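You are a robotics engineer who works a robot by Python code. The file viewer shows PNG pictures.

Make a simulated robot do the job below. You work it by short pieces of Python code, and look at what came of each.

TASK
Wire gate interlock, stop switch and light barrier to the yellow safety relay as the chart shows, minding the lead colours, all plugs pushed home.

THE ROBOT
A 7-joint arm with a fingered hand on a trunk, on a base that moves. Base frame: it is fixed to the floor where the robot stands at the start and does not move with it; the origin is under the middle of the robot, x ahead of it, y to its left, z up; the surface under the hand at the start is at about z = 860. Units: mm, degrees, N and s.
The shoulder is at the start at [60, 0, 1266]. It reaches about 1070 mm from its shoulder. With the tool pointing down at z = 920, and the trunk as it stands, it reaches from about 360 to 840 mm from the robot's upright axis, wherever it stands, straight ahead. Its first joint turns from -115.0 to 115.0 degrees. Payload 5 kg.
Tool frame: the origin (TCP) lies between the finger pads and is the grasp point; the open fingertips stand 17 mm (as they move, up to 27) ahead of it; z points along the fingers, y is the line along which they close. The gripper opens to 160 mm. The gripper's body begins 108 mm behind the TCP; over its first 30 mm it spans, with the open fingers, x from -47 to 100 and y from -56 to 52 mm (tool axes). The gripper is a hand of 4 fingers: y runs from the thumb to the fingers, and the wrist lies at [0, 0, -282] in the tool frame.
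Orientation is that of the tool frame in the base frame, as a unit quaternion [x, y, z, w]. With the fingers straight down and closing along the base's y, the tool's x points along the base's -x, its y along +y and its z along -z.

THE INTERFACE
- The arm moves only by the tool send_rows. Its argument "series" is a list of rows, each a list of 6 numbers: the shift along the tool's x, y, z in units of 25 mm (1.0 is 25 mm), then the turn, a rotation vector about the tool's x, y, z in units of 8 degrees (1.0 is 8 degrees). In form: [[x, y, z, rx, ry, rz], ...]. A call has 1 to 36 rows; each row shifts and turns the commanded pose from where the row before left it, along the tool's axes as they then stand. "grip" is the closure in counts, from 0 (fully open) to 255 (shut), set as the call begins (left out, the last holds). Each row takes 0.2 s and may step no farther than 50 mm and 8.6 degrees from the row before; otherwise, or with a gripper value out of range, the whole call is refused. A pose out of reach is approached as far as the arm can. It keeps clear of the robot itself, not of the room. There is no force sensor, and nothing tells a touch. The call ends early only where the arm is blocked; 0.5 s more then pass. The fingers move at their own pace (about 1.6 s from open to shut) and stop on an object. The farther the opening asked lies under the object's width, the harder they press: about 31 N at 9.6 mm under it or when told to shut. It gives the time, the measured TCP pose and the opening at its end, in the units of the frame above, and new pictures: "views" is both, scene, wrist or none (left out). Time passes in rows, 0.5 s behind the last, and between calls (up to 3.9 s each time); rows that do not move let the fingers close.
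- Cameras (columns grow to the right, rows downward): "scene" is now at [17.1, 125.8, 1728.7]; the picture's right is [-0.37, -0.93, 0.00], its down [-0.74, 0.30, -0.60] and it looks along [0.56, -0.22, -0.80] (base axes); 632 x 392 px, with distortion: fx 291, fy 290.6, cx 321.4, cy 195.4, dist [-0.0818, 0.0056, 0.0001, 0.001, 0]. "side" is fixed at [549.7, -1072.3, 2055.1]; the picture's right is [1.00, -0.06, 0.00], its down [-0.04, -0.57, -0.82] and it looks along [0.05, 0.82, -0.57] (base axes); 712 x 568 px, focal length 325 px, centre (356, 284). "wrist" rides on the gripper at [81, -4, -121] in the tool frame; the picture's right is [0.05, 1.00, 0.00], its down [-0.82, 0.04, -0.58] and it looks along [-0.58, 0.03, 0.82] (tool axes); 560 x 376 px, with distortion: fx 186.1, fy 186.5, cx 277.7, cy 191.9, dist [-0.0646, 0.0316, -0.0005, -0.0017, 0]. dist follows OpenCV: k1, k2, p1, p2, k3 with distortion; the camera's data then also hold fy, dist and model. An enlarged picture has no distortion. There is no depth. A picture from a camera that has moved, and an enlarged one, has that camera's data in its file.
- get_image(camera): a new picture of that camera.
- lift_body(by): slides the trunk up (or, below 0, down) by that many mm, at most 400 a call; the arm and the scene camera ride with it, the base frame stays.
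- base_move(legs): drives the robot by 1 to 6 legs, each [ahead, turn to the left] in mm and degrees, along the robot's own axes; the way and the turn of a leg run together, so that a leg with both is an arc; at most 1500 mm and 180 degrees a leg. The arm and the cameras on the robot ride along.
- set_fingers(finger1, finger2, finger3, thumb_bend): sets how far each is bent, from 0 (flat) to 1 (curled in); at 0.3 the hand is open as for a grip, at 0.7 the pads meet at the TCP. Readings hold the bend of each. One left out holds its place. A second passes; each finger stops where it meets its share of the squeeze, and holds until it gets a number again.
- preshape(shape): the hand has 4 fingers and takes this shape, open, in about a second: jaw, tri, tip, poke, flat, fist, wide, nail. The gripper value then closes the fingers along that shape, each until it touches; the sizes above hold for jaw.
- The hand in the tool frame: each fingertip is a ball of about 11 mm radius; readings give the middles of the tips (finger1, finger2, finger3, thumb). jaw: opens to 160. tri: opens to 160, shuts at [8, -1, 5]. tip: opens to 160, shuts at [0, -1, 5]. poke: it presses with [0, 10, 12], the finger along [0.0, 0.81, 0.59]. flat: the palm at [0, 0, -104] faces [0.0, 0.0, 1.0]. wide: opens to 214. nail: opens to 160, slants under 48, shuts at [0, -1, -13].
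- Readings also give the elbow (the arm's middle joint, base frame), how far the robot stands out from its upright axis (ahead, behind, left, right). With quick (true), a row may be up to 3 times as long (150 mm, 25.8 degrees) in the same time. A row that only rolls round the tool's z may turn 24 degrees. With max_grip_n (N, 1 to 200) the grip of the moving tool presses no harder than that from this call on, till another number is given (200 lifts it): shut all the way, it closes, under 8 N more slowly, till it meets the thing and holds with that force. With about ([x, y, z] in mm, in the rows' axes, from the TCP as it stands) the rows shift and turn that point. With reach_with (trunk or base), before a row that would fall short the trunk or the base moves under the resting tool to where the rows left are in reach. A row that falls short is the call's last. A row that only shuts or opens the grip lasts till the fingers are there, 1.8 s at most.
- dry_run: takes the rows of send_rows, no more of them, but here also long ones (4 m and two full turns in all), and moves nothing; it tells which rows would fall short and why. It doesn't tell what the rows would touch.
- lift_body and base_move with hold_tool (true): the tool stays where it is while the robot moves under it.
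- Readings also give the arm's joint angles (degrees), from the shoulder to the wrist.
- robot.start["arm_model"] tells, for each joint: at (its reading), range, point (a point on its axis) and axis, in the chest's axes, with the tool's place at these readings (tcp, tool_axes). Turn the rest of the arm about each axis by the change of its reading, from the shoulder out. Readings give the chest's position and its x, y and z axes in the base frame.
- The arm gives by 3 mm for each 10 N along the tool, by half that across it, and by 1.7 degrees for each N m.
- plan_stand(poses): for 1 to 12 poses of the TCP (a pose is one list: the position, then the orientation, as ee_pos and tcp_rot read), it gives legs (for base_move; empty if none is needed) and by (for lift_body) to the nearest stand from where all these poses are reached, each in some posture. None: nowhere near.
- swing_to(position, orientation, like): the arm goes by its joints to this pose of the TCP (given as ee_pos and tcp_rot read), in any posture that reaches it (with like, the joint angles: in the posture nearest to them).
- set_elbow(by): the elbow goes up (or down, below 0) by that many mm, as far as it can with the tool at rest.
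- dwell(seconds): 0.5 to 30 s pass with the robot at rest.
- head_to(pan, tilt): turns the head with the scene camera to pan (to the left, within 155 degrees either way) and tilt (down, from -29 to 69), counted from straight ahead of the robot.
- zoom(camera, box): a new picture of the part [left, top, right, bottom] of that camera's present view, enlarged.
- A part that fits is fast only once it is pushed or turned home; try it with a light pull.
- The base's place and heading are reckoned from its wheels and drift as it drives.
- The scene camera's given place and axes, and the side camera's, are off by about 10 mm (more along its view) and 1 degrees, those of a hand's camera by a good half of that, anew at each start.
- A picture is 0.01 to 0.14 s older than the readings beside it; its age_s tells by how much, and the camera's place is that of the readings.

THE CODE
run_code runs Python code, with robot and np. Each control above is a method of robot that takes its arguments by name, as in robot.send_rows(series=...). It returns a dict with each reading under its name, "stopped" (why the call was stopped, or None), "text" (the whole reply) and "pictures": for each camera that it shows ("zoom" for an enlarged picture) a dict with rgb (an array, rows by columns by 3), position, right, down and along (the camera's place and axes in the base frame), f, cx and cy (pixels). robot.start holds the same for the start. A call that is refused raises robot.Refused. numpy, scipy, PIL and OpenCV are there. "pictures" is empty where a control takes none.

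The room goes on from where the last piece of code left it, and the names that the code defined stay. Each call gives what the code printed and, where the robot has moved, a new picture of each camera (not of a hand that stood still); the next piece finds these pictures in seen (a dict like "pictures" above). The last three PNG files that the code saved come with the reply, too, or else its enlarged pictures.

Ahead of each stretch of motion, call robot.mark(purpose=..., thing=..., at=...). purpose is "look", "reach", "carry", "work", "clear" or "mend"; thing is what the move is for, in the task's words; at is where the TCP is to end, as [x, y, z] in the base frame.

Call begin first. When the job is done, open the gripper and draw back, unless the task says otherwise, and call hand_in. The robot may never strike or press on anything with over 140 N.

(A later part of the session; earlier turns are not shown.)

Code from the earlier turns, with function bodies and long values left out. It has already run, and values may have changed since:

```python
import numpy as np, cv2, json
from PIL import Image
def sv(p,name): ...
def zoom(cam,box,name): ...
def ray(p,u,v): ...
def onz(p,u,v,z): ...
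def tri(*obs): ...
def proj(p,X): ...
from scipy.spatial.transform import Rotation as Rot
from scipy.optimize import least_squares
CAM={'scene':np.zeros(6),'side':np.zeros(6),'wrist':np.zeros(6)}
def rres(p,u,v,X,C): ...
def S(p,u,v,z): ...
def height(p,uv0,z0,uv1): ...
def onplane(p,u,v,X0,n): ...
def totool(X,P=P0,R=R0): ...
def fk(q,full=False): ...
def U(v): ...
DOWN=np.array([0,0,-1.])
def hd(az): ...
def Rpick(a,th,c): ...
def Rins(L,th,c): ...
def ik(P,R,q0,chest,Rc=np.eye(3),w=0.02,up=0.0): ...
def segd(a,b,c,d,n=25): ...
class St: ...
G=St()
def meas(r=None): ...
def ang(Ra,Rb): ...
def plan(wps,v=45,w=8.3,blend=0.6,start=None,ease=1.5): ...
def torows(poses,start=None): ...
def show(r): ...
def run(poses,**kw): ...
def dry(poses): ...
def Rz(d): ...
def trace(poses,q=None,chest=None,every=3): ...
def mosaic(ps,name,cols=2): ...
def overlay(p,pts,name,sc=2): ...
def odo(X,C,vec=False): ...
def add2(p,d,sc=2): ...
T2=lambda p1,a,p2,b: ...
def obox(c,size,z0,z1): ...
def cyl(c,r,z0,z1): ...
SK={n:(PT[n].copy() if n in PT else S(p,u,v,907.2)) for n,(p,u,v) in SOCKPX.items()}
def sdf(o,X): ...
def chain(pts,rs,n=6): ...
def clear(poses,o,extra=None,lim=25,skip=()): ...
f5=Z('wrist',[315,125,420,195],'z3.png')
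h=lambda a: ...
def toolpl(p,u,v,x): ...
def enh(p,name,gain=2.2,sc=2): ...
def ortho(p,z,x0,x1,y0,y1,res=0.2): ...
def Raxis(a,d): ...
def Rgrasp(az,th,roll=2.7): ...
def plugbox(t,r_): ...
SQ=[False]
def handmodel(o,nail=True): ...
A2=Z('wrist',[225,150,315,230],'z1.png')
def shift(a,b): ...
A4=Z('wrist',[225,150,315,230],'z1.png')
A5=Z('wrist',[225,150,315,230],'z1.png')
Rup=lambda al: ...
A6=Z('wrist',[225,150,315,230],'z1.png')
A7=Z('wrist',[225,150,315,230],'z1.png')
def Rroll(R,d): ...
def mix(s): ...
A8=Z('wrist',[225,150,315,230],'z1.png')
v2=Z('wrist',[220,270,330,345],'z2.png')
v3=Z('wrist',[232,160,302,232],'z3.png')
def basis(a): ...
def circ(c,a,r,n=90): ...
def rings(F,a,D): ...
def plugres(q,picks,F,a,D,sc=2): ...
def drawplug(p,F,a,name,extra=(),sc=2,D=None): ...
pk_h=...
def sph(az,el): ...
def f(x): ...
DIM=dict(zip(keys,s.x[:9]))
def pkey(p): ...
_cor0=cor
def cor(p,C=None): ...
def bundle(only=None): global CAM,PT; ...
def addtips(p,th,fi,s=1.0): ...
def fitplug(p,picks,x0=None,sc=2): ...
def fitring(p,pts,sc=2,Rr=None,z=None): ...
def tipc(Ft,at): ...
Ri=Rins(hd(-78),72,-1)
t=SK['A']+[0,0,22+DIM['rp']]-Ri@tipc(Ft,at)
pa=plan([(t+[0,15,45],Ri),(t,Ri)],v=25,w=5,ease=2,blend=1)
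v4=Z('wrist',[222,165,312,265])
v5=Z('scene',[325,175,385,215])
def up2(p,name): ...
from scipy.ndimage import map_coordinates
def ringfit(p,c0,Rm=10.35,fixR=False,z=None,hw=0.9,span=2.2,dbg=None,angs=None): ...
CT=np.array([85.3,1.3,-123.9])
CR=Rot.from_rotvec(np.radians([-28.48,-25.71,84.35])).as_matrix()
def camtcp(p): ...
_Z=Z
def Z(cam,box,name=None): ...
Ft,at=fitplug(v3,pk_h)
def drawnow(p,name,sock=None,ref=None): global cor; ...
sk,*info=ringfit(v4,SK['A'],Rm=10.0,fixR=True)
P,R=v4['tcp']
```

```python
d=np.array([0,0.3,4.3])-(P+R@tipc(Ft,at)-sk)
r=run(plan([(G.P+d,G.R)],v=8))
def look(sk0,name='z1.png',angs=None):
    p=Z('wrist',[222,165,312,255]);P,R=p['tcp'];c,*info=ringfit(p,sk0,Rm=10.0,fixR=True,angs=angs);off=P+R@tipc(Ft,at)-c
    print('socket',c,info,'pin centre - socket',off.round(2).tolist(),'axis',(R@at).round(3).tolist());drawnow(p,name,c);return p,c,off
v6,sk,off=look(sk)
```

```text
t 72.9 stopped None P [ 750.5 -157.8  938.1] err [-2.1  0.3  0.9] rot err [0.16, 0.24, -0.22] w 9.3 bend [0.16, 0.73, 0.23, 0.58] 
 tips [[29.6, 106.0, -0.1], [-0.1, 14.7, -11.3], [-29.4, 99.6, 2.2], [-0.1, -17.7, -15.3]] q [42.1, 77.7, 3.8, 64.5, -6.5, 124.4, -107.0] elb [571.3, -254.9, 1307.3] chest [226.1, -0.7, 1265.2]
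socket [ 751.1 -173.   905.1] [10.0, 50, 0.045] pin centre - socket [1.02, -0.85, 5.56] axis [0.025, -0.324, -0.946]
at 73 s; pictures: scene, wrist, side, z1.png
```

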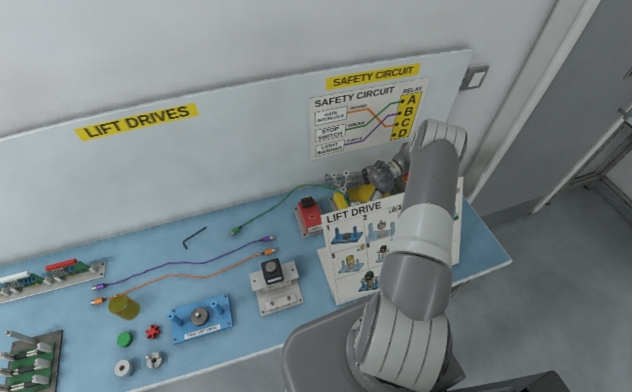

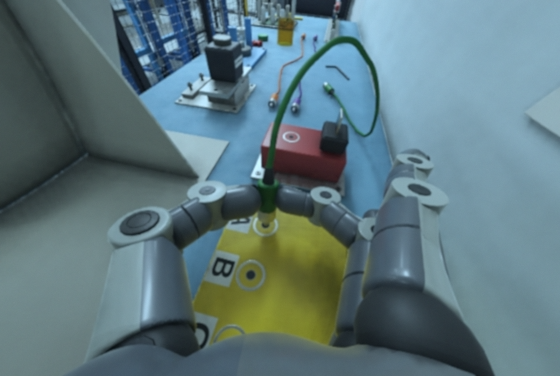

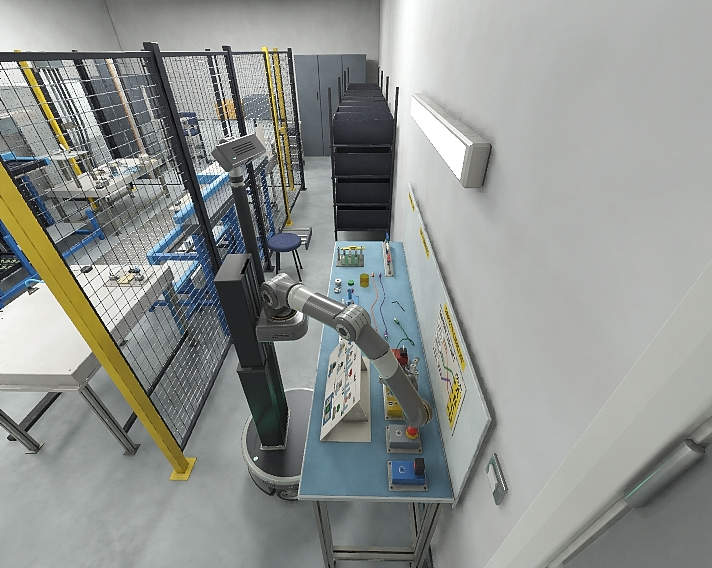

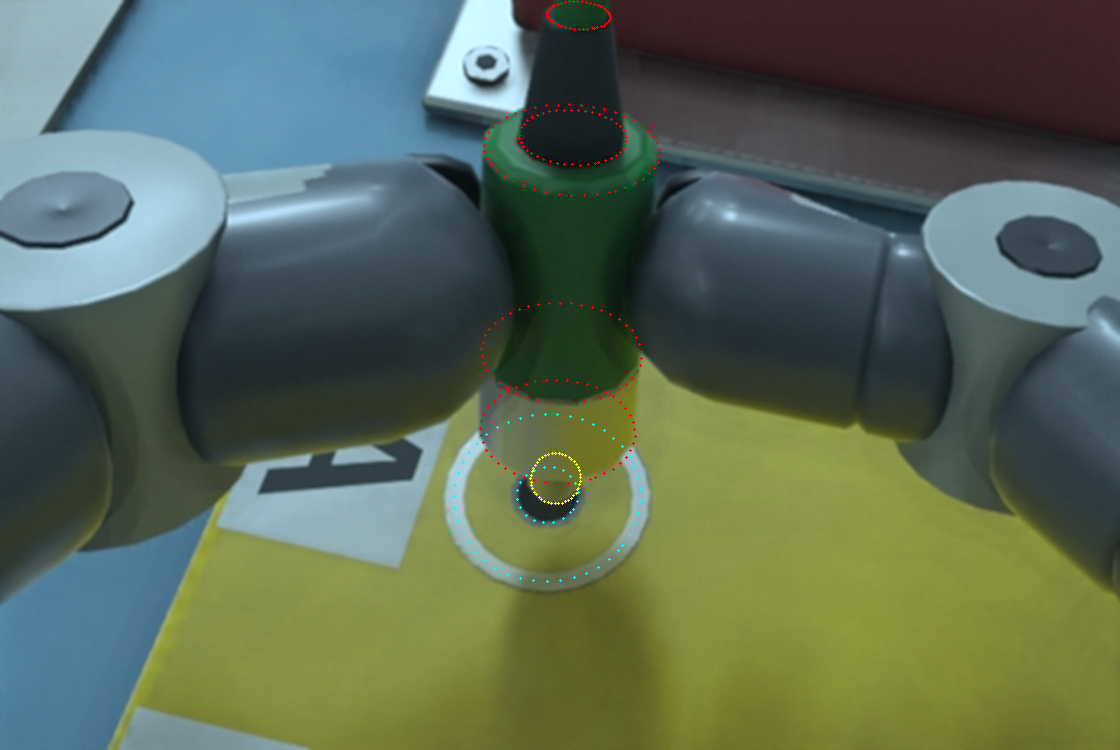

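```python
pb=Z('wrist',[205,235,295,315]);print(ringfit(pb,SK['B'],Rm=10.0,fixR=True))
zb=ringfit(pb,SK['B'],Rm=10.0,fixR=True)[0][2];c=ringfit(v6,sk,Rm=10.0,z=zb);P,R=v6['tcp'];print(c,(P+R@tipc(Ft,at)-c[0]).round(2).tolist())
```

```text
(array([ 748. , -216.9,  906.1]), 10.0, 90, 0.047)
(array([ 751.2, -173.5,  906.1]), 9.936, 50, 0.047) [0.93, -0.35, 4.6]
at 73 s; pictures: 182_zoom.png
```

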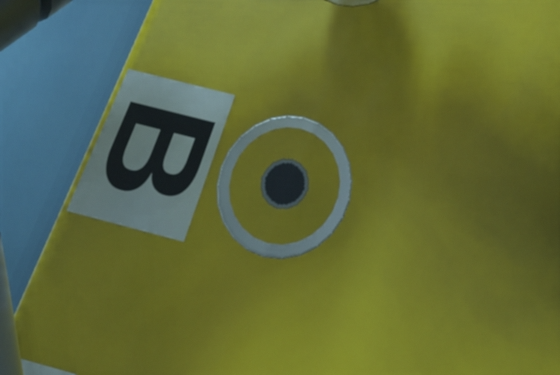

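```python
robot.mark(purpose='work',thing='green plug into relay socket A',at=[752,-168,925])
P1=G.P+[-0.8,0.4,-3.0];P2=P1+[0,-0.3,-3.3]
r=run([(P1,G.R),(P2,G.R)])
v7,sk,off=look(sk)
```

```text
t 73.6 stopped None P [ 750.8 -157.   931.3] err [-1.   1.   0.4] rot err [0.21, 0.19, -0.15] w 9.3 bend [0.16, 0.73, 0.23, 0.58] 
 tips [[29.6, 106.0, -0.1], [-0.1, 14.7, -11.3], [-30.5, 100.2, 1.0], [-0.1, -17.7, -15.3]] q [42.1, 78.4, 3.8, 63.9, -6.4, 124.1, -107.0] elb [572.9, -255.6, 1306.2] chest [226.3, -0.7, 1265.2]
socket [ 749.9 -173.9  904.6] [10.0, 58, 0.044] pin centre - socket [0.79, -0.83, -0.78] axis [0.025, -0.324, -0.946]
at 74 s; pictures: scene, wrist, side, z1.png
```

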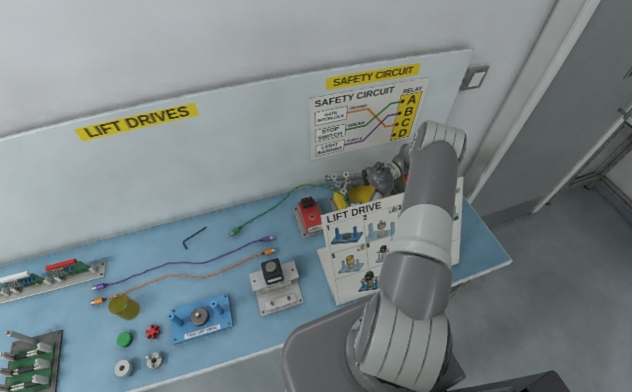

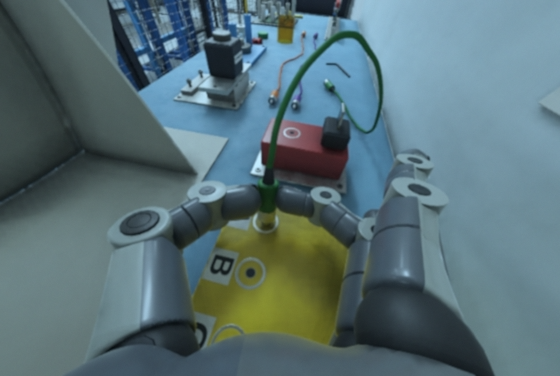

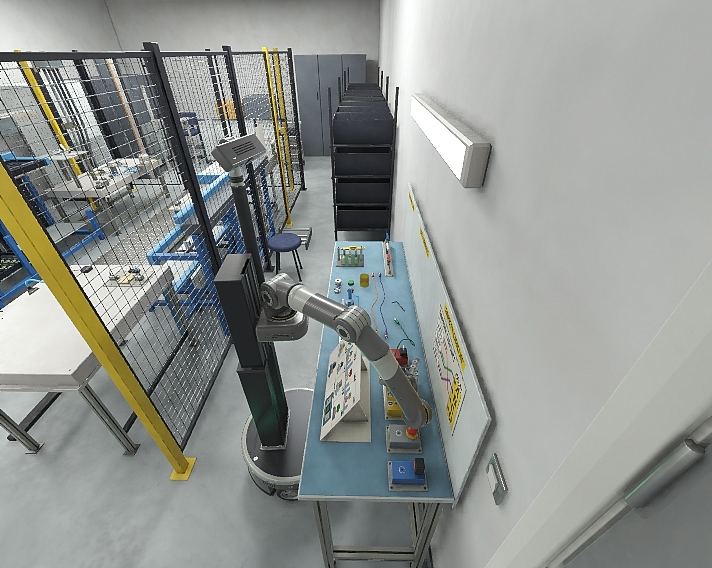

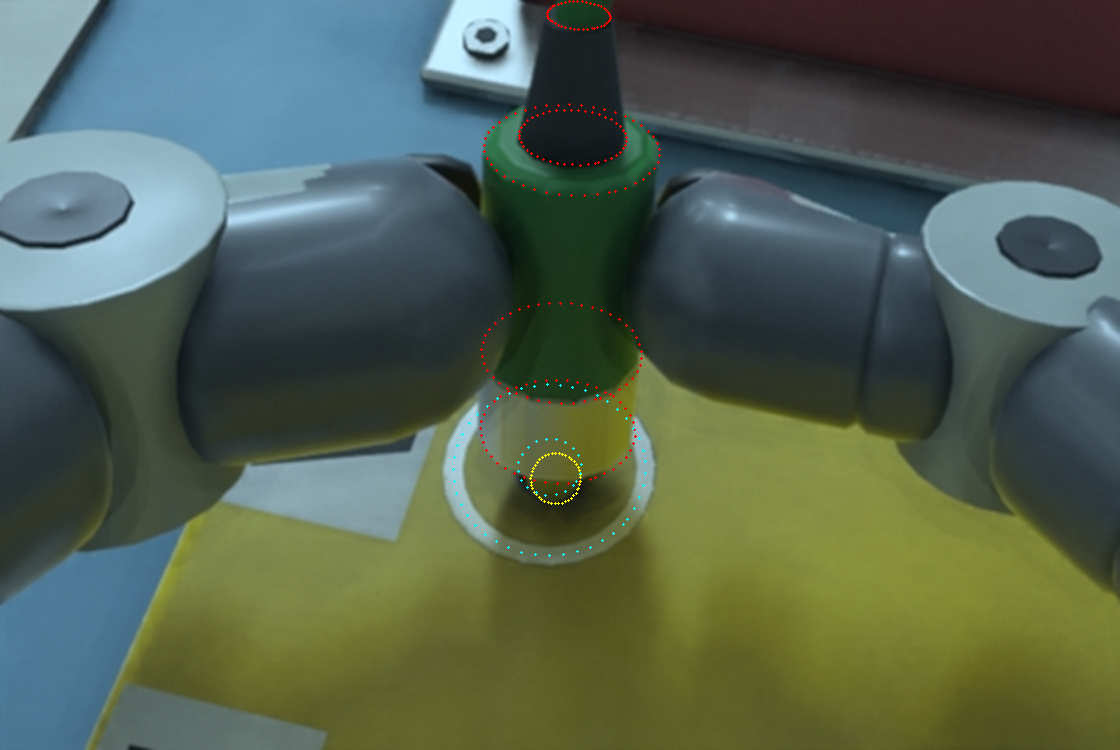

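```python
PV=np.array([0,-0.2,-7.0])
pv0=G.P+G.R@PV;a_=v7['tcp'][1]@at;dd=np.array([a_[0]*28.8+0.5,a_[1]*28.8-0.3,0])
poses=[]
for s_,dz in((.25,-0.1),(.5,-0.4),(.75,-1.0),(1,-1.8)):
    Rr=Rins(hd(-78),72-5*s_,-1);poses.append((pv0+dd*s_+[0,0,dz]-Rr@PV,Rr))
r=run(poses)
v8,sk,off=look(sk)
v9=Z('scene',[330,180,375,210]);up2(v9,'z2.png')
```

```text
t 74.7 stopped None P [ 752.9 -169.2  930. ] err [-0.1 -1.4  1.5] rot err [-0.04, 0.25, 0.13] w 8.9 bend [0.16, 0.73, 0.23, 0.58] 
 tips [[29.6, 106.0, -0.1], [0.4, 14.2, -12.2], [-30.5, 100.2, 1.0], [-0.3, -16.8, -14.4]] q [41.1, 75.7, 1.8, 65.7, -4.3, 119.3, -105.0] elb [577.3, -250.0, 1321.1] chest [226.1, -0.6, 1265.1]
socket [ 751.2 -172.   903.7] [10.0, 34, 0.04] pin centre - socket [2.1, -15.1, 1.21] axis [0.039, -0.407, -0.913]
at 75 s; pictures: scene, wrist, side, z1.png, z2.png
```

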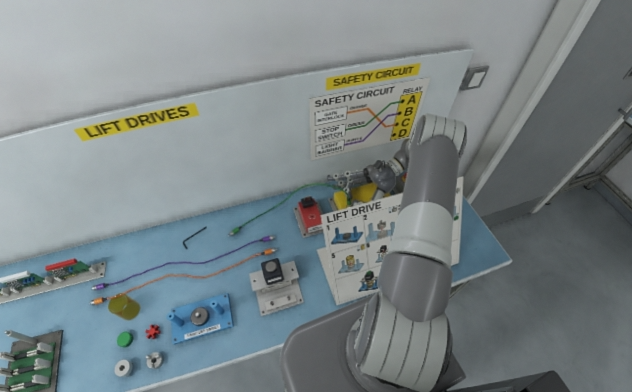

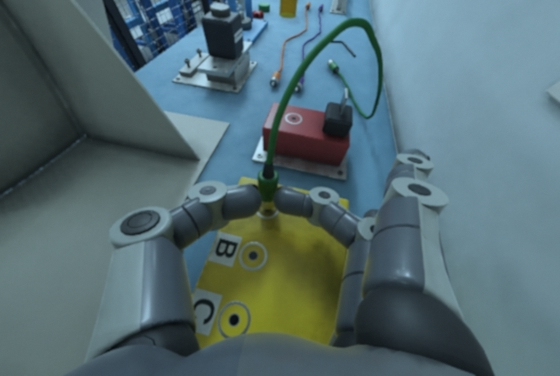

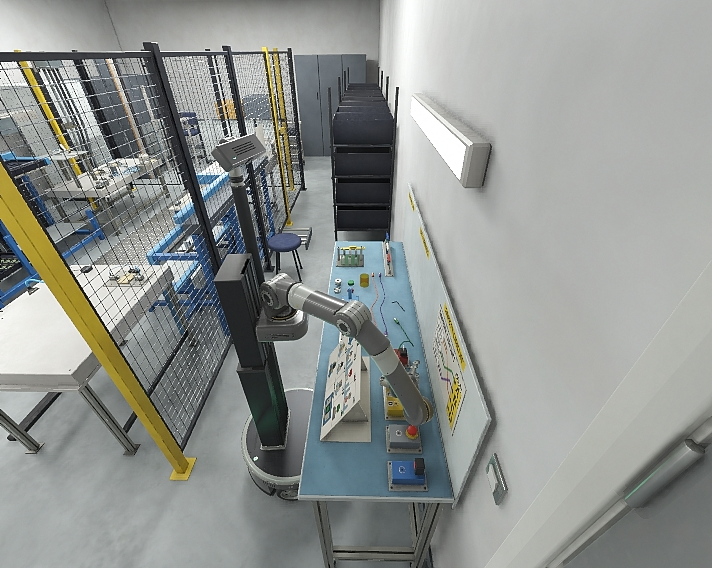

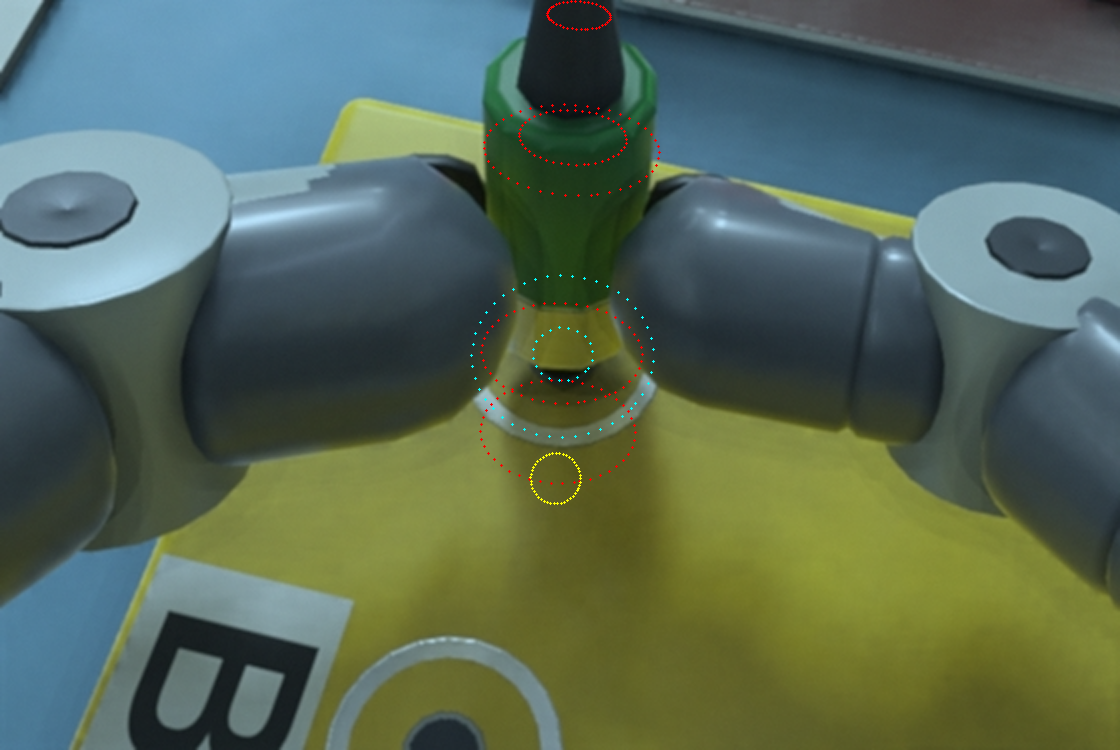

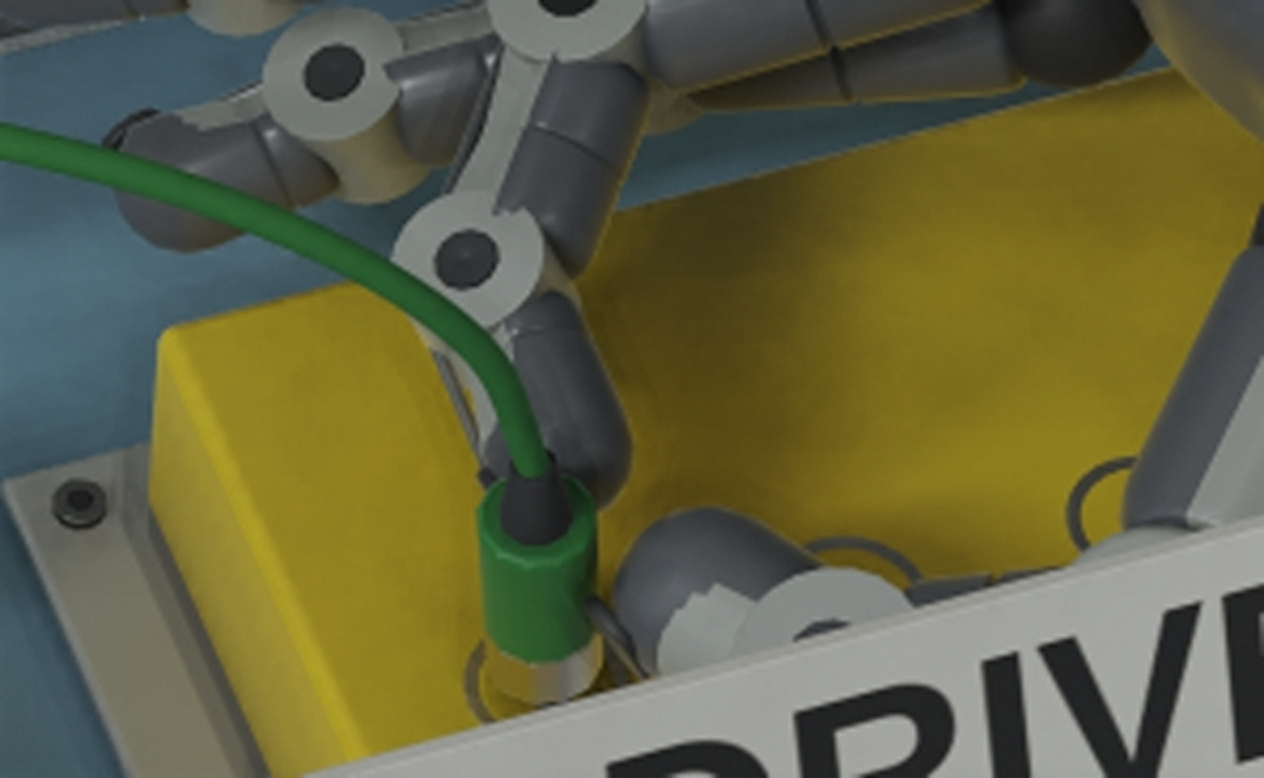

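```python
pk8=dict(back=[(486,112),(500,130),(530,143),(585,147),(630,132),(655,103)],rel0=[(522,92),(540,108),(572,113),(605,108),(623,90)],junc=[(535,305),(560,310),(590,308)],front=[(537,367),(565,370),(598,365)],sil=[(485,160),(656,135)])
F8,a8=fitplug(v8,pk8,[-22,0,5,.3,0])
P,R=v8['tcp'];pb=Z('wrist',[205,215,305,300]);cb_=ringfit(pb,SK['B'],Rm=10.0,fixR=True);print(cb_)
c=ringfit(v8,sk,Rm=10.0,z=cb_[0][2]);print(c)
Fw,aw=P+R@F8,R@a8;print('face-socket',Fw-c[0],'axis',aw.round(3).tolist(),'pin centre',Fw+aw*(DIM['Lp']-DIM['rp'])-c[0])
drawplug(v9,Fw-c[0]+SK['A'],aw,'z2.png',[(circ(SK['A'],DOWN,10),(0,255,255))])
Ft,at=F8,a8;drawnow(v8,'z1.png',c[0])
```

```text
F tool [-14.6  -0.1   4. ] axis [-0.962, 0.009, 0.275] theta 74.1 at x=0 [ 0.  -0.2 -0.2] rms 0.13
(array([ 748.3, -216.7,  906.8]), 10.0, 90, 0.045)
(array([ 751.5, -173.5,  906.8]), 9.827, 34, 0.046)
face-socket [0.2 1.8 7.1] axis [0.023, -0.121, -0.992] pin centre [0.4 1.  0.3]
at 75 s; pictures: z2.png, z1.png
```

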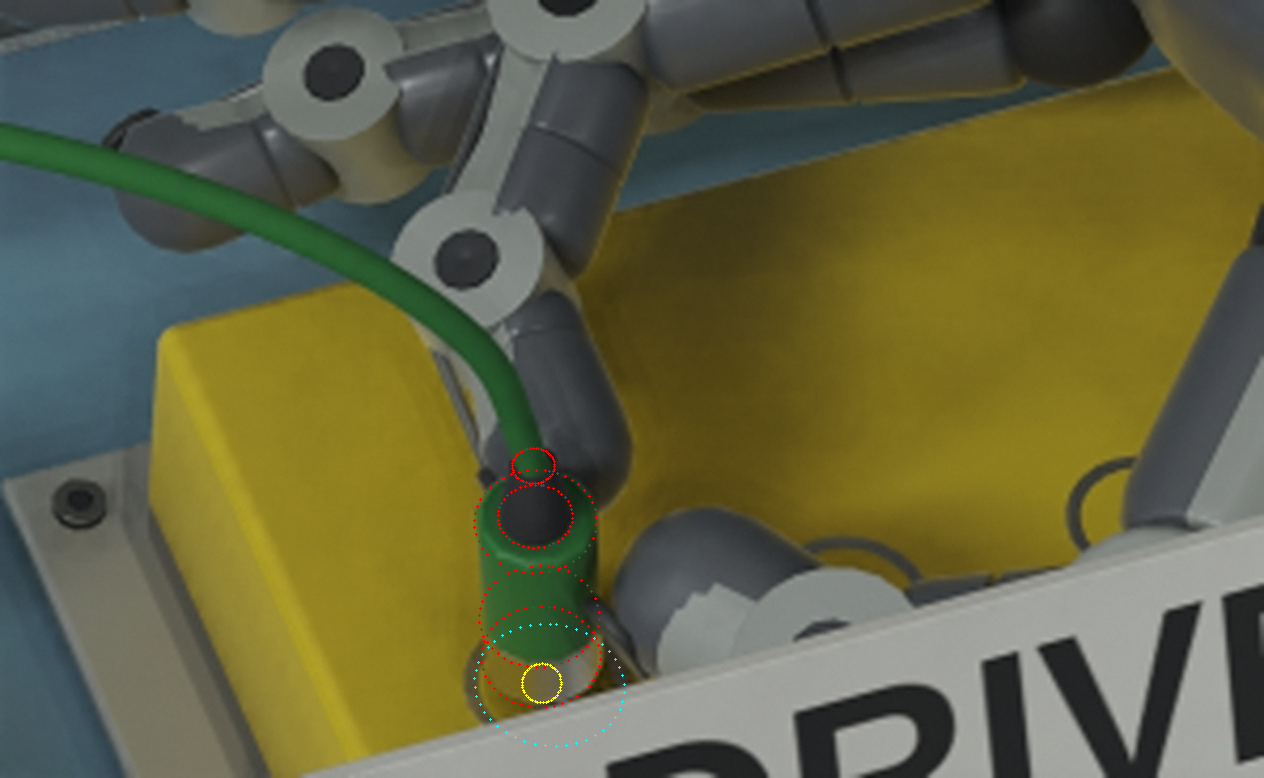

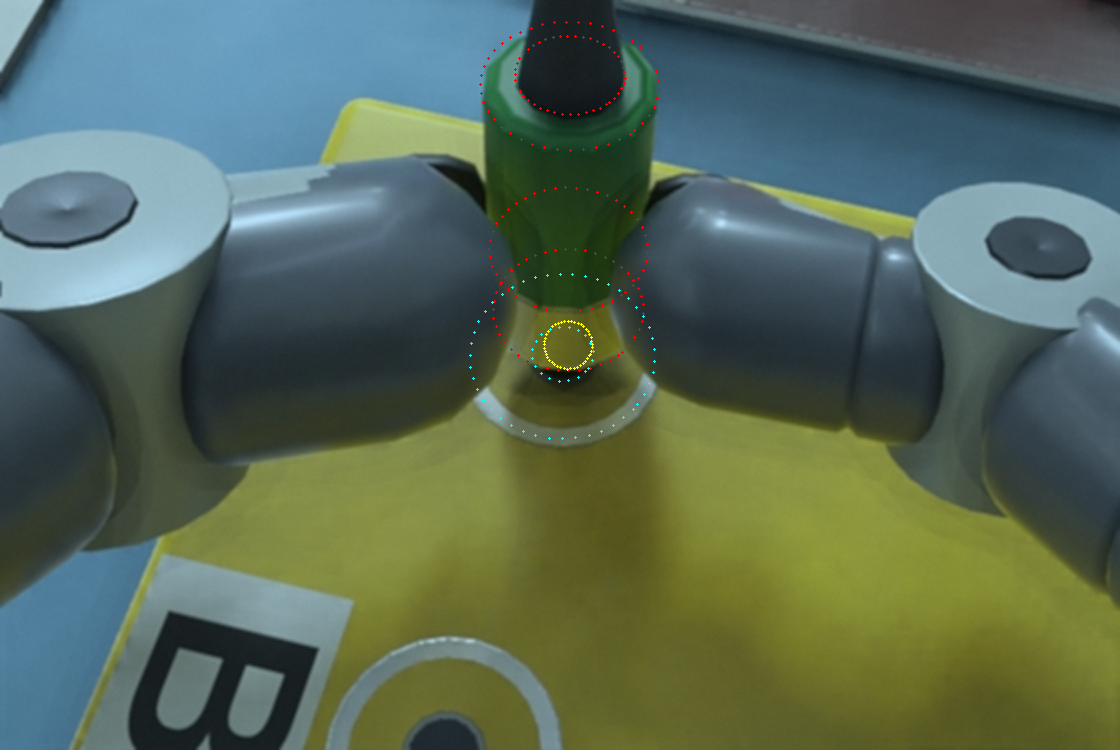

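```python
r=run([(G.P+[0,-0.8,-1.5],G.R),(G.P+[0,-1.6,-3.2],G.R)])
v8=Z('wrist',[222,150,312,240]);drawnow(v8,'z1.png')
v9=Z('scene',[330,180,375,210]);up2(v9,'z2.png')
```

```text
t 75.8 stopped None P [ 751.9 -169.1  927.3] err [-1.1  0.3  2. ] rot err [-0.15, 0.22, 0.01] w 3.4 bend [0.09, 0.74, 0.11, 0.86] 
 tips [[29.5, 114.0, -6.5], [0.2, 10.1, -11.5], [-30.7, 114.0, -5.9], [0.3, -14.8, -14.7]] q [41.2, 76.3, 1.9, 65.1, -4.5, 119.4, -105.0] elb [575.7, -251.9, 1316.1] chest [226.1, -0.5, 1265.1]
at 76 s; pictures: scene, wrist, side, z1.png, z2.png
```

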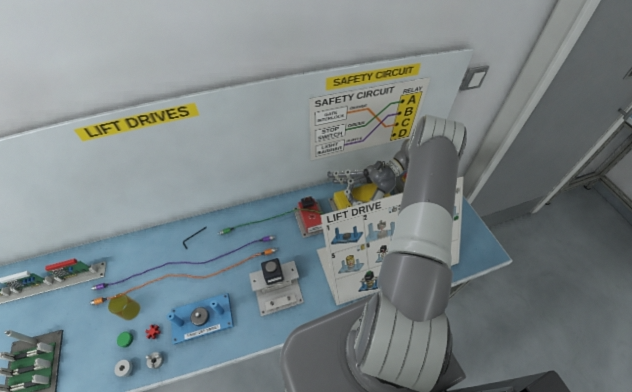

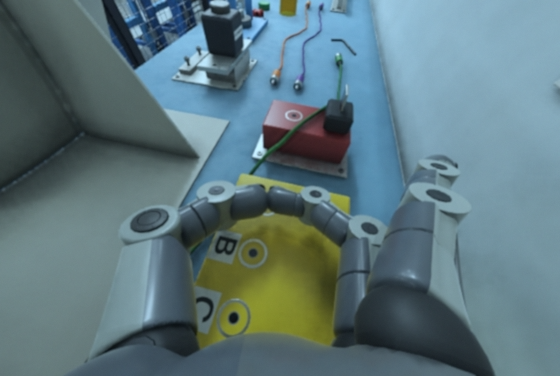

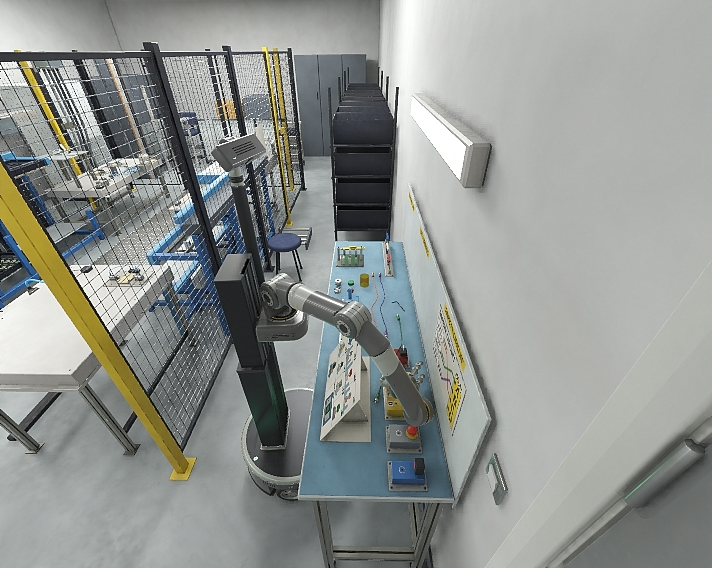

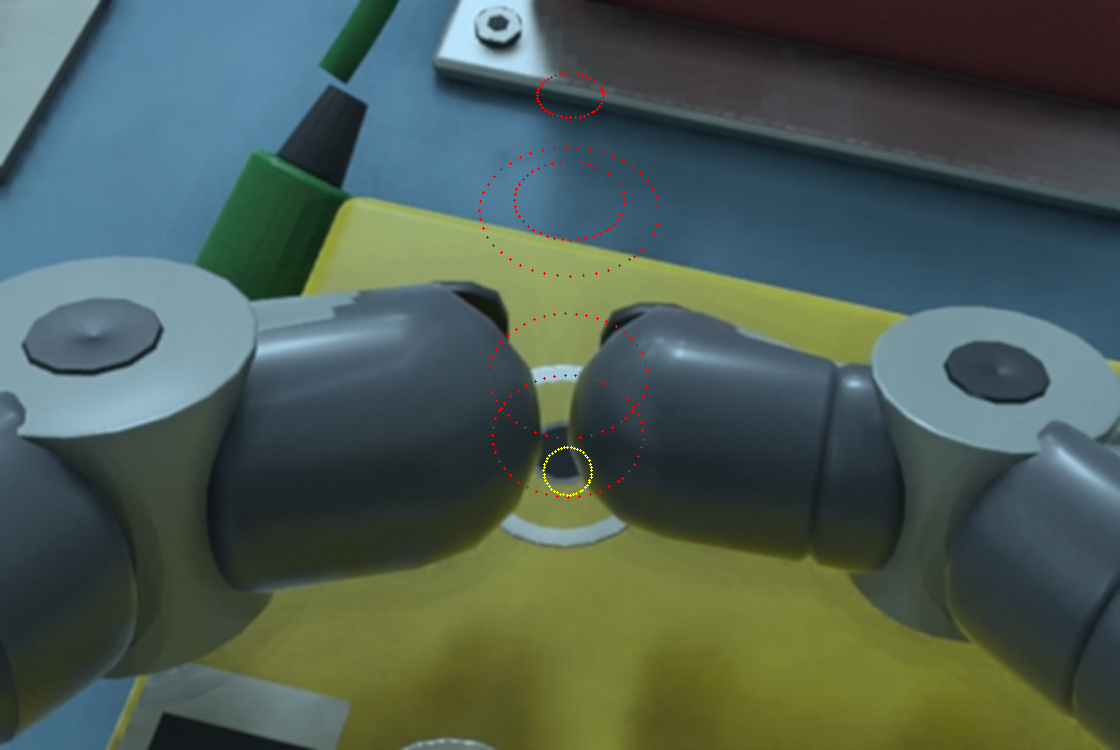

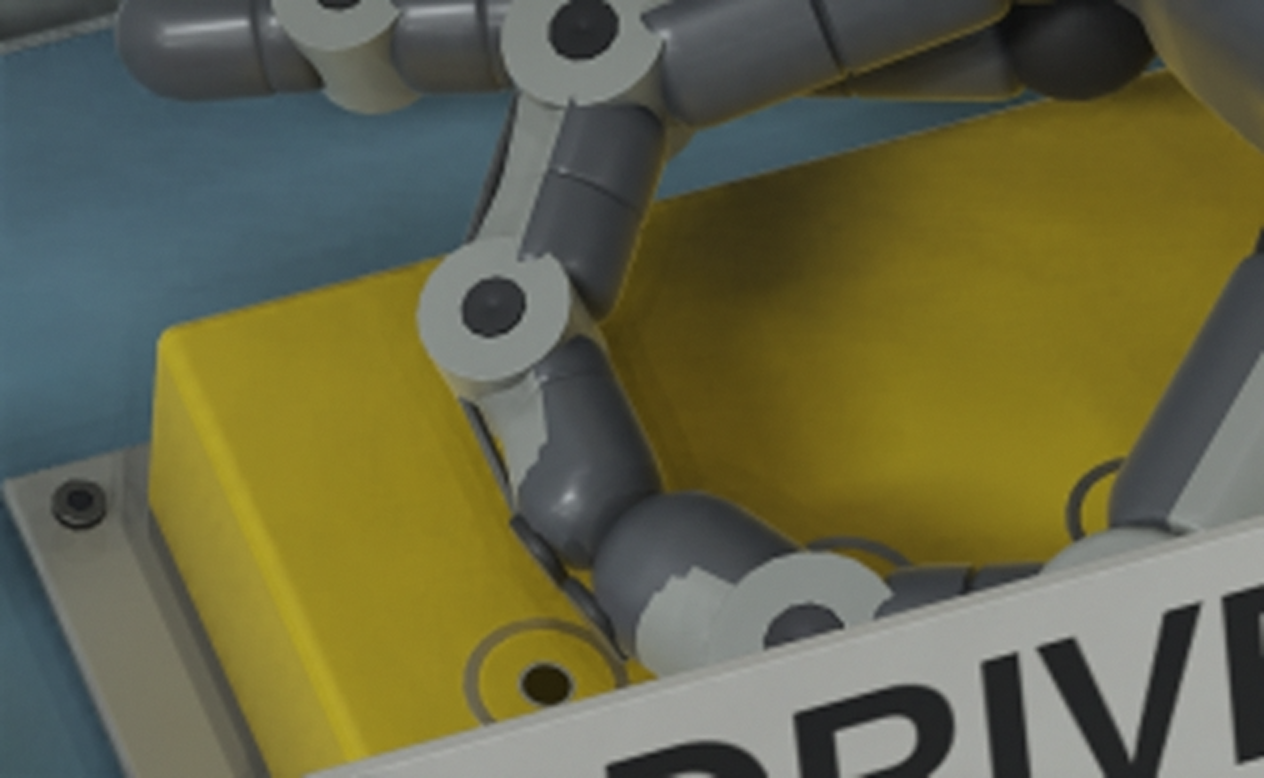

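```python
m1=Z('side',[355,300,435,420],'z1.png');m2=Z('wrist',[150,20,400,280],'z2.png');m3=Z('scene',[200,180,340,260],'z3.png')
```

```text
at 77 s; pictures: z1.png, z2.png, z3.png
```

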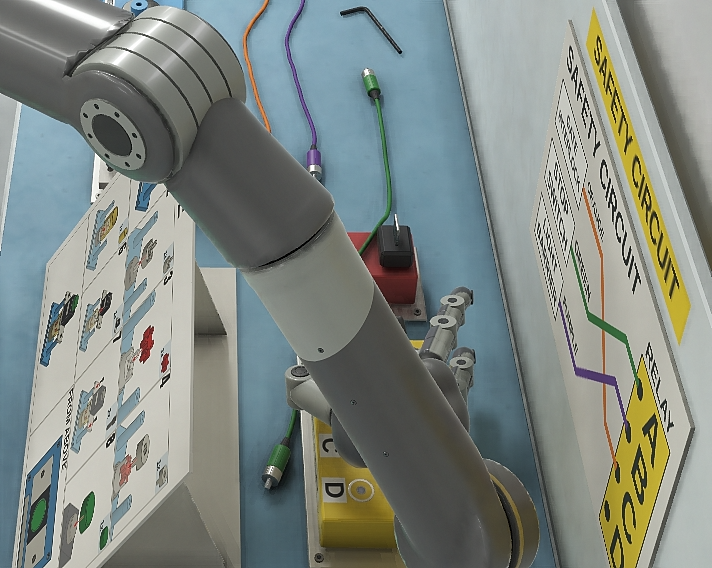

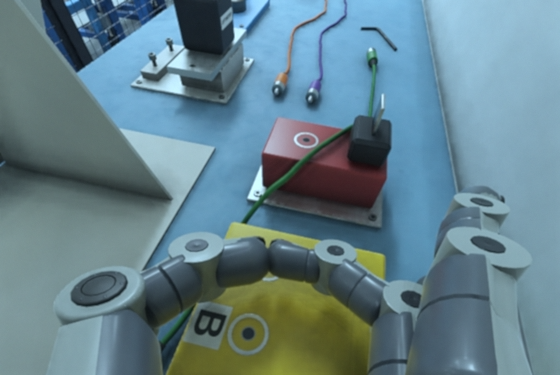

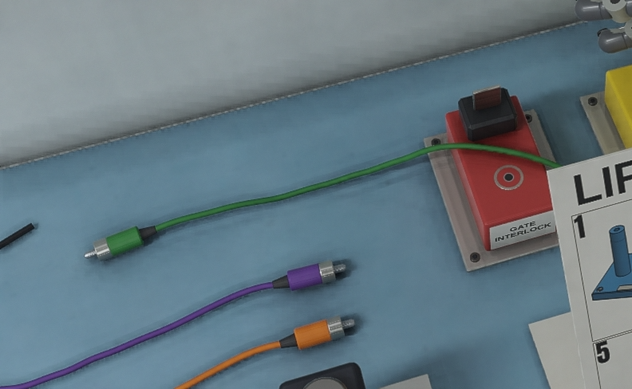

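```python
for p in(A4,A5,A6,A7,A8): p['tcp']=camtcp(p)
def crop(p,box,sc):
    return cv2.resize(p['rgb'][box[1]:box[3],box[0]:box[2]],None,fx=sc,fy=sc,interpolation=cv2.INTER_CUBIC)
def wire(p,Ft,at,sc=3):
    P,R=p['tcp'];q=_cor0(p);im=cv2.resize(p['rgb'],None,fx=sc,fy=sc,interpolation=cv2.INTER_CUBIC);F,a=P+R@Ft,R@at
    cs=[circ(c,a,r_) for c,r_ in rings(F,a,DIM).values()];c=F+a*(DIM['Lp']-DIM['rp']);cs.append(circ(c,U(c-q['position']),DIM['rp']))
    for X in cs:
        for u,v in proj(q,X)[::2]: cv2.circle(im,(int(round((u+.5)*sc-.5)),int(round((v+.5)*sc-.5))),1,(255,0,0),-1)
    return im
F3,a3_=fitplug(v3,pk_h)
Image.fromarray(np.hstack([wire(p,F3,a3_)[200:1100,600:1020] for p in(A4,A5,A6,A8)])).save('z1.png')
```

```text
F tool [-22.   -0.7  -6.6] axis [-1.0, -0.019, -0.019] theta 91.1 at x=0 [ 0.  -0.2 -6.2] rms 0.13
at 77 s; pictures: z1.png
```

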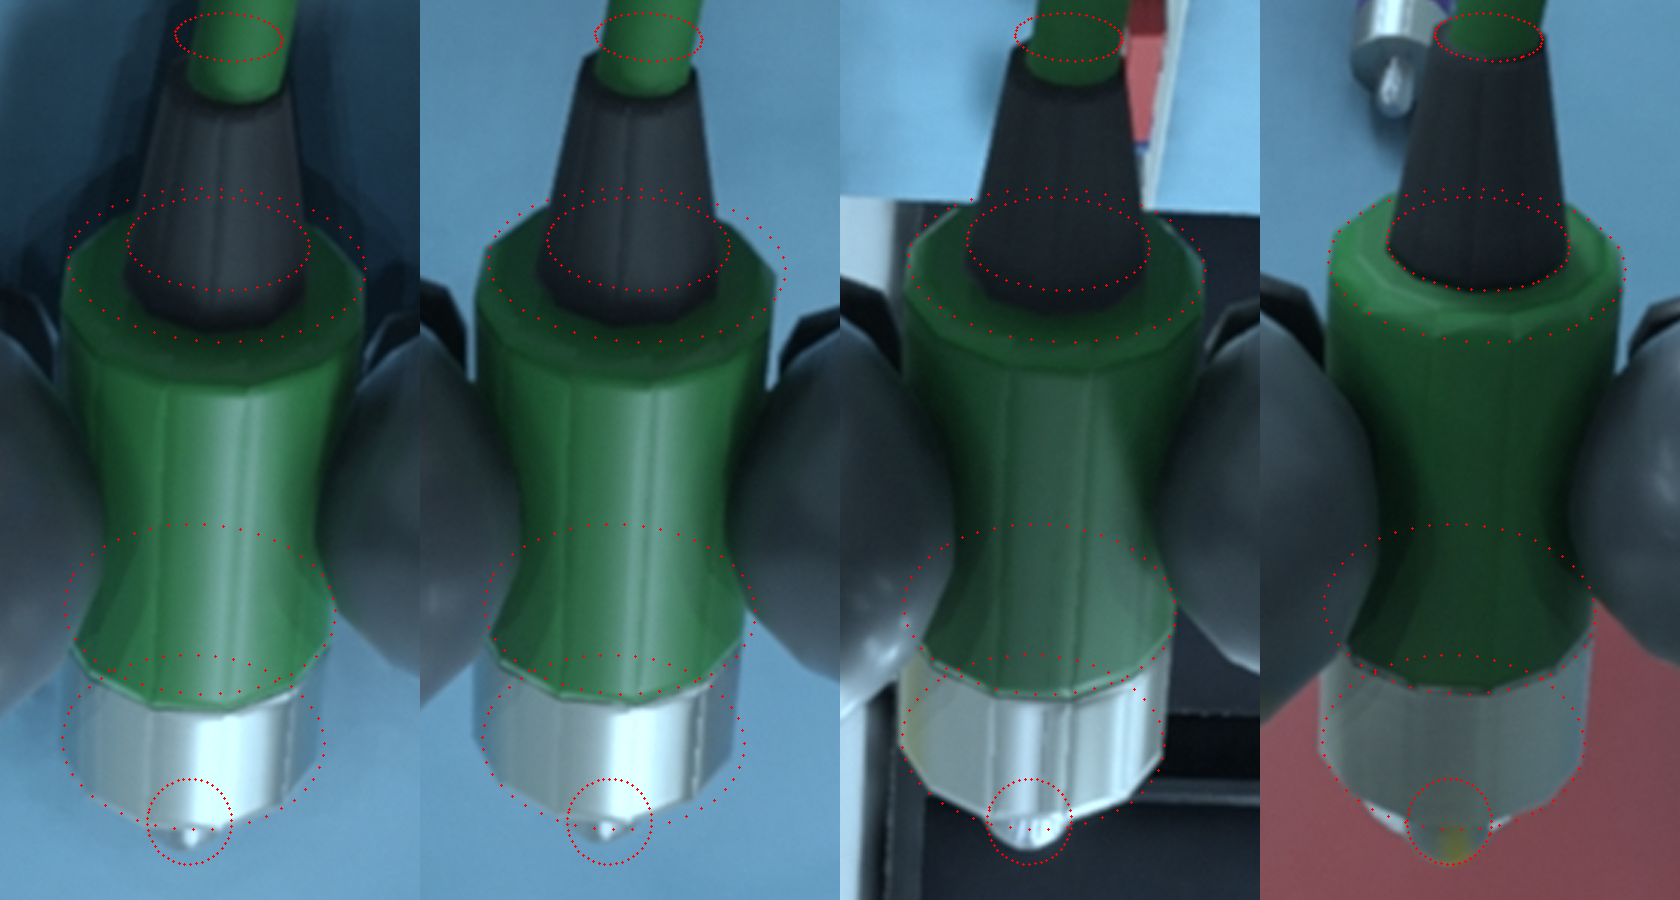

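```python
m4=Z('side',[388,303,412,327],'z1.png');m5=Z('scene',[208,215,248,243],'z2.png');m6=Z('side',[366,385,394,410],'z3.png')
```

```text
at 77 s; pictures: z1.png, z2.png, z3.png
```

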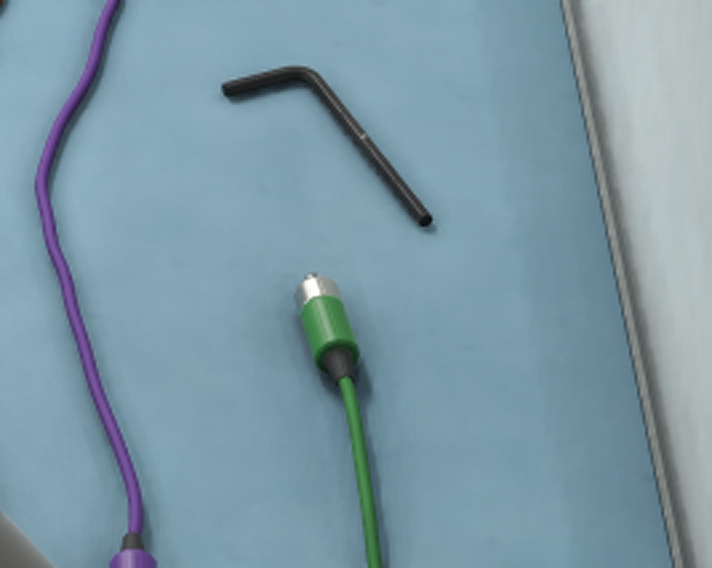

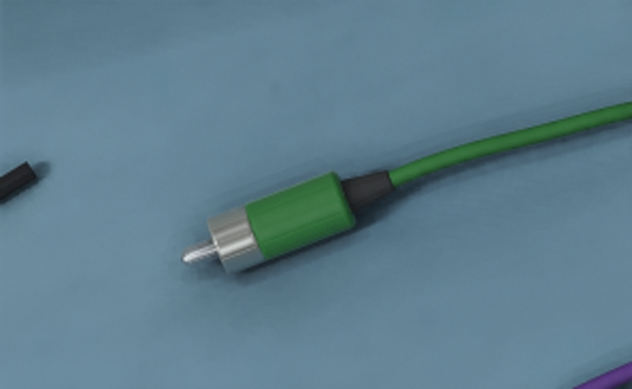

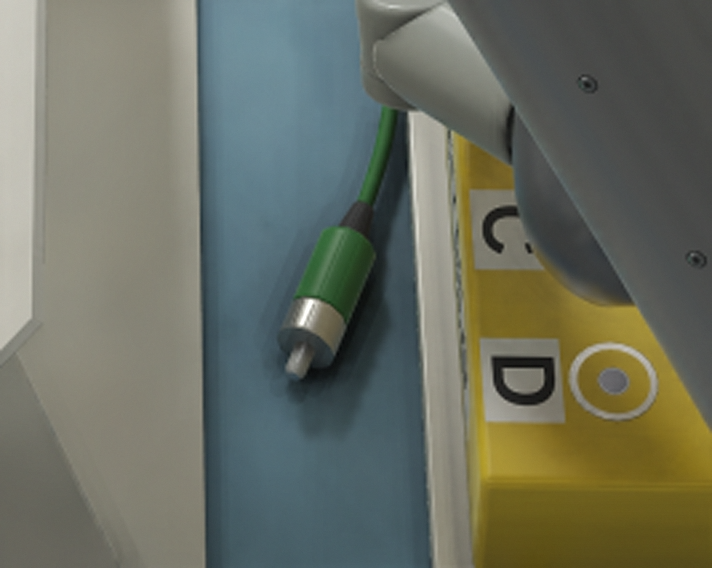

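```python
zc=867.8
def plugon(p,tip,rel,z=None):
    t=S(p,*tip,z or zc);r_=S(p,*rel,z or zc);a=U(t-r_);az=np.degrees(np.arctan2(a[1],a[0]));F=(t+r_)/2+a*(DIM['Lr']-DIM['Lp'])/2
    print('face',F,'az %.1f'%az,'len %.1f'%np.linalg.norm(t-r_));return F,az
Fg,azg=plugon(m5,(182,259),(391,178));plugon(m4,(310,274),(346,377));plugon(m6,(295,377),(362,203))
def avec(az): return np.array([np.cos(np.radians(az)),np.sin(np.radians(az)),0])
def pickpose(F,az,back=22.,z=861.5,th=85,roll=6.5):
    Rn=Rgrasp(az,th,roll);c=F-avec(az)*back;t=c-Rn@np.array([0,-1.,-8.]);t[2]=z;return t,Rn
def Rv(az,th=90,roll=0): return Rgrasp(az,th,roll)
t,Rn=pickpose(Fg,azg)
SQ[0]=False
pa=plan([(G.P+[0,0,55],G.R),([775,-90,1060],Rv(-100,125)),([790,10,1060],Rv(-160,95)),([800,120,1030],Rv(-215,88)),(t+[0,0,75],Rv(azg+10,85,5)),(t+[0,0,28],Rn)],v=45,w=8.3,blend=1.2)
clear(pa,28,lim=25);dry(pa);q=trace(pa,every=4)
```

```text
face [839.9 267.1 867.8] az 93.7 len 55.3
face [840.  267.5 867.8] az 94.1 len 53.3
face [ 669.5 -264.8  867.8] az -114.4 len 56.5
[(('f1', 'chart'), (13.4, 6)), (('f1', 'wall'), (14.2, 6)), (('thumb', 'wall'), (19.7, 27)), (('wrist', 'wall'), (20.7, 27)), (('f3', 'chart'), (22.0, 4)), (('f3', 'wall'), (22.8, 4)), (('block', 'relay'), (24.0, 0)), (('f3', 'relay'), (24.5, 0))]
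28 every row is in reach
fingertips at the last pose, as now bent (base frame): [[735.0, 209.0, 899.0], [833.0, 244.0, 902.0], [733.0, 268.0, 904.0], [852.0, 245.0, 902.0]]
0 [ 753. -168.  940.] [  41.   74.    2.   67.   -4.  118. -104.] e0.0 elb [ 575. -251. 1334.] card 126
4 [ 770. -106. 1041.] [ 35.  40.   3. 102.  17.  77. -71.] e0.0 elb [ 516. -157. 1537.] card 156
8 [ 781.  -51. 1060.] [ 25.  25.   8. 117.  20.  47. -22.] e0.0 elb [ 467.  -81. 1600.] card 152
12 [ 788.   -1. 1059.] [ 13.  22.  11. 117.  -7.  40.  47.] e0.0 elb [ 466.  -34. 1608.] card 160
16 [ 794.   59. 1047.] [  4.  27.  13. 111. -20.  47.  95.] e0.0 elb [ 497.   -7. 1592.] card 185
20 [ 804.  128. 1021.] [ -2.  34.  14. 104. -23.  52. 133.] e0.0 elb [ 535.   18. 1563.] card 232
24 [831. 218. 952.] [ -9.  49.  15.  90. -24.  55. 170.] e0.0 elb [ 597.   59. 1491.] card 306
27 [839. 246. 890.] [-25.  57.  -6.  83.   2.  53. 172.] e0.0 elb [ 602.  140. 1443.] card 304
at 77 s; pictures: scene, wrist, side
```

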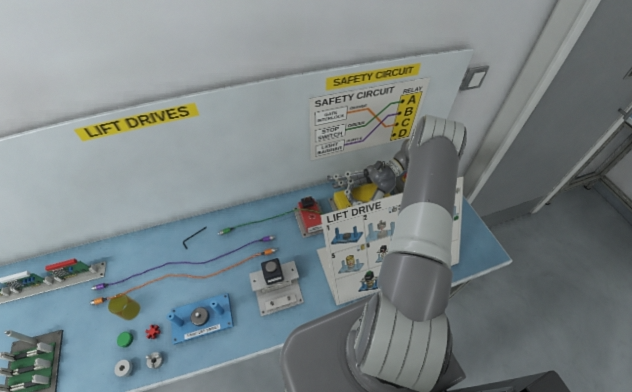

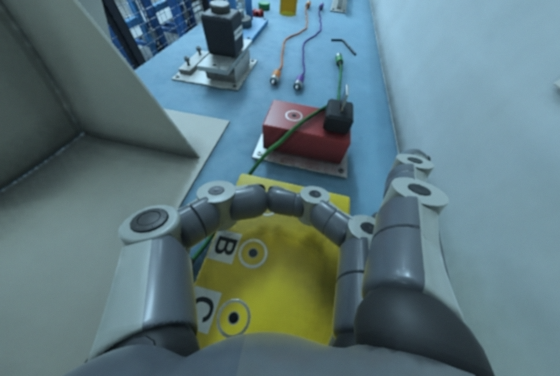

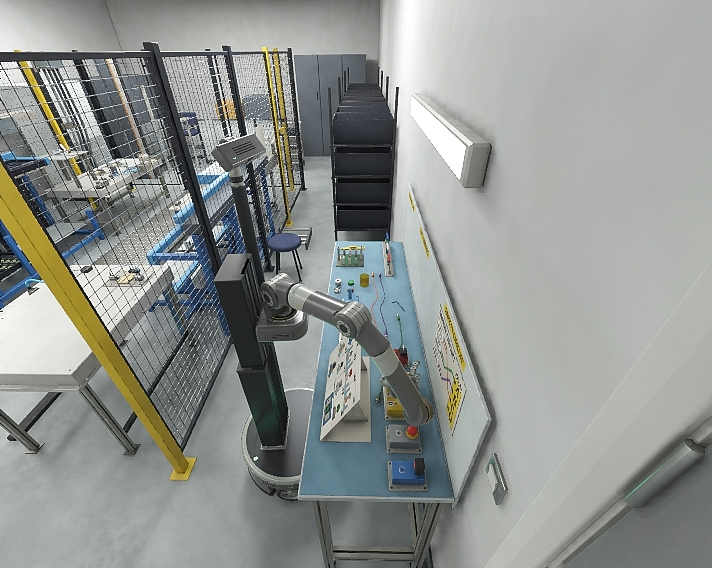

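```python
robot.mark(purpose='mend',thing='green lead, taken up again by its other plug',at=[float(x) for x in t])
pa=plan([(G.P+[0,0,55],G.R),([765,-90,1060],Rv(-102,125)),([785,10,1060],Rv(-160,95)),([800,120,1030],Rv(-215,88)),(t+[0,0,75],Rv(azg+10,85,5)),(t+[0,0,25],Rn)],v=45,w=8.3,blend=1.2)
r=run(pa,grip=211,max_grip_n=200)
n1=Z('wrist',[222,130,312,230]);P,R=n1['tcp'];drawplug(n1,Fg,avec(azg),'z1.png')
```

```text
t 83.2 stopped None P [837.6 246.3 883.5] err [-1.8  0.6 -3. ] rot err [-0.02, 0.09, -0.35] w 27.8 bend [0.03, 0.68, 0.02, 0.53] 
 tips [[30.3, 121.8, -11.9], [-0.4, 25.5, -10.3], [-29.8, 123.0, -15.3], [-0.8, -26.6, -14.2]] q [-53.3, 72.2, -52.4, 83.2, 44.8, 76.9, 137.8] elb [535.2, 282.2, 1360.9] chest [226.1, -0.3, 1264.9]
at 83 s; pictures: scene, wrist, side, z1.png
```

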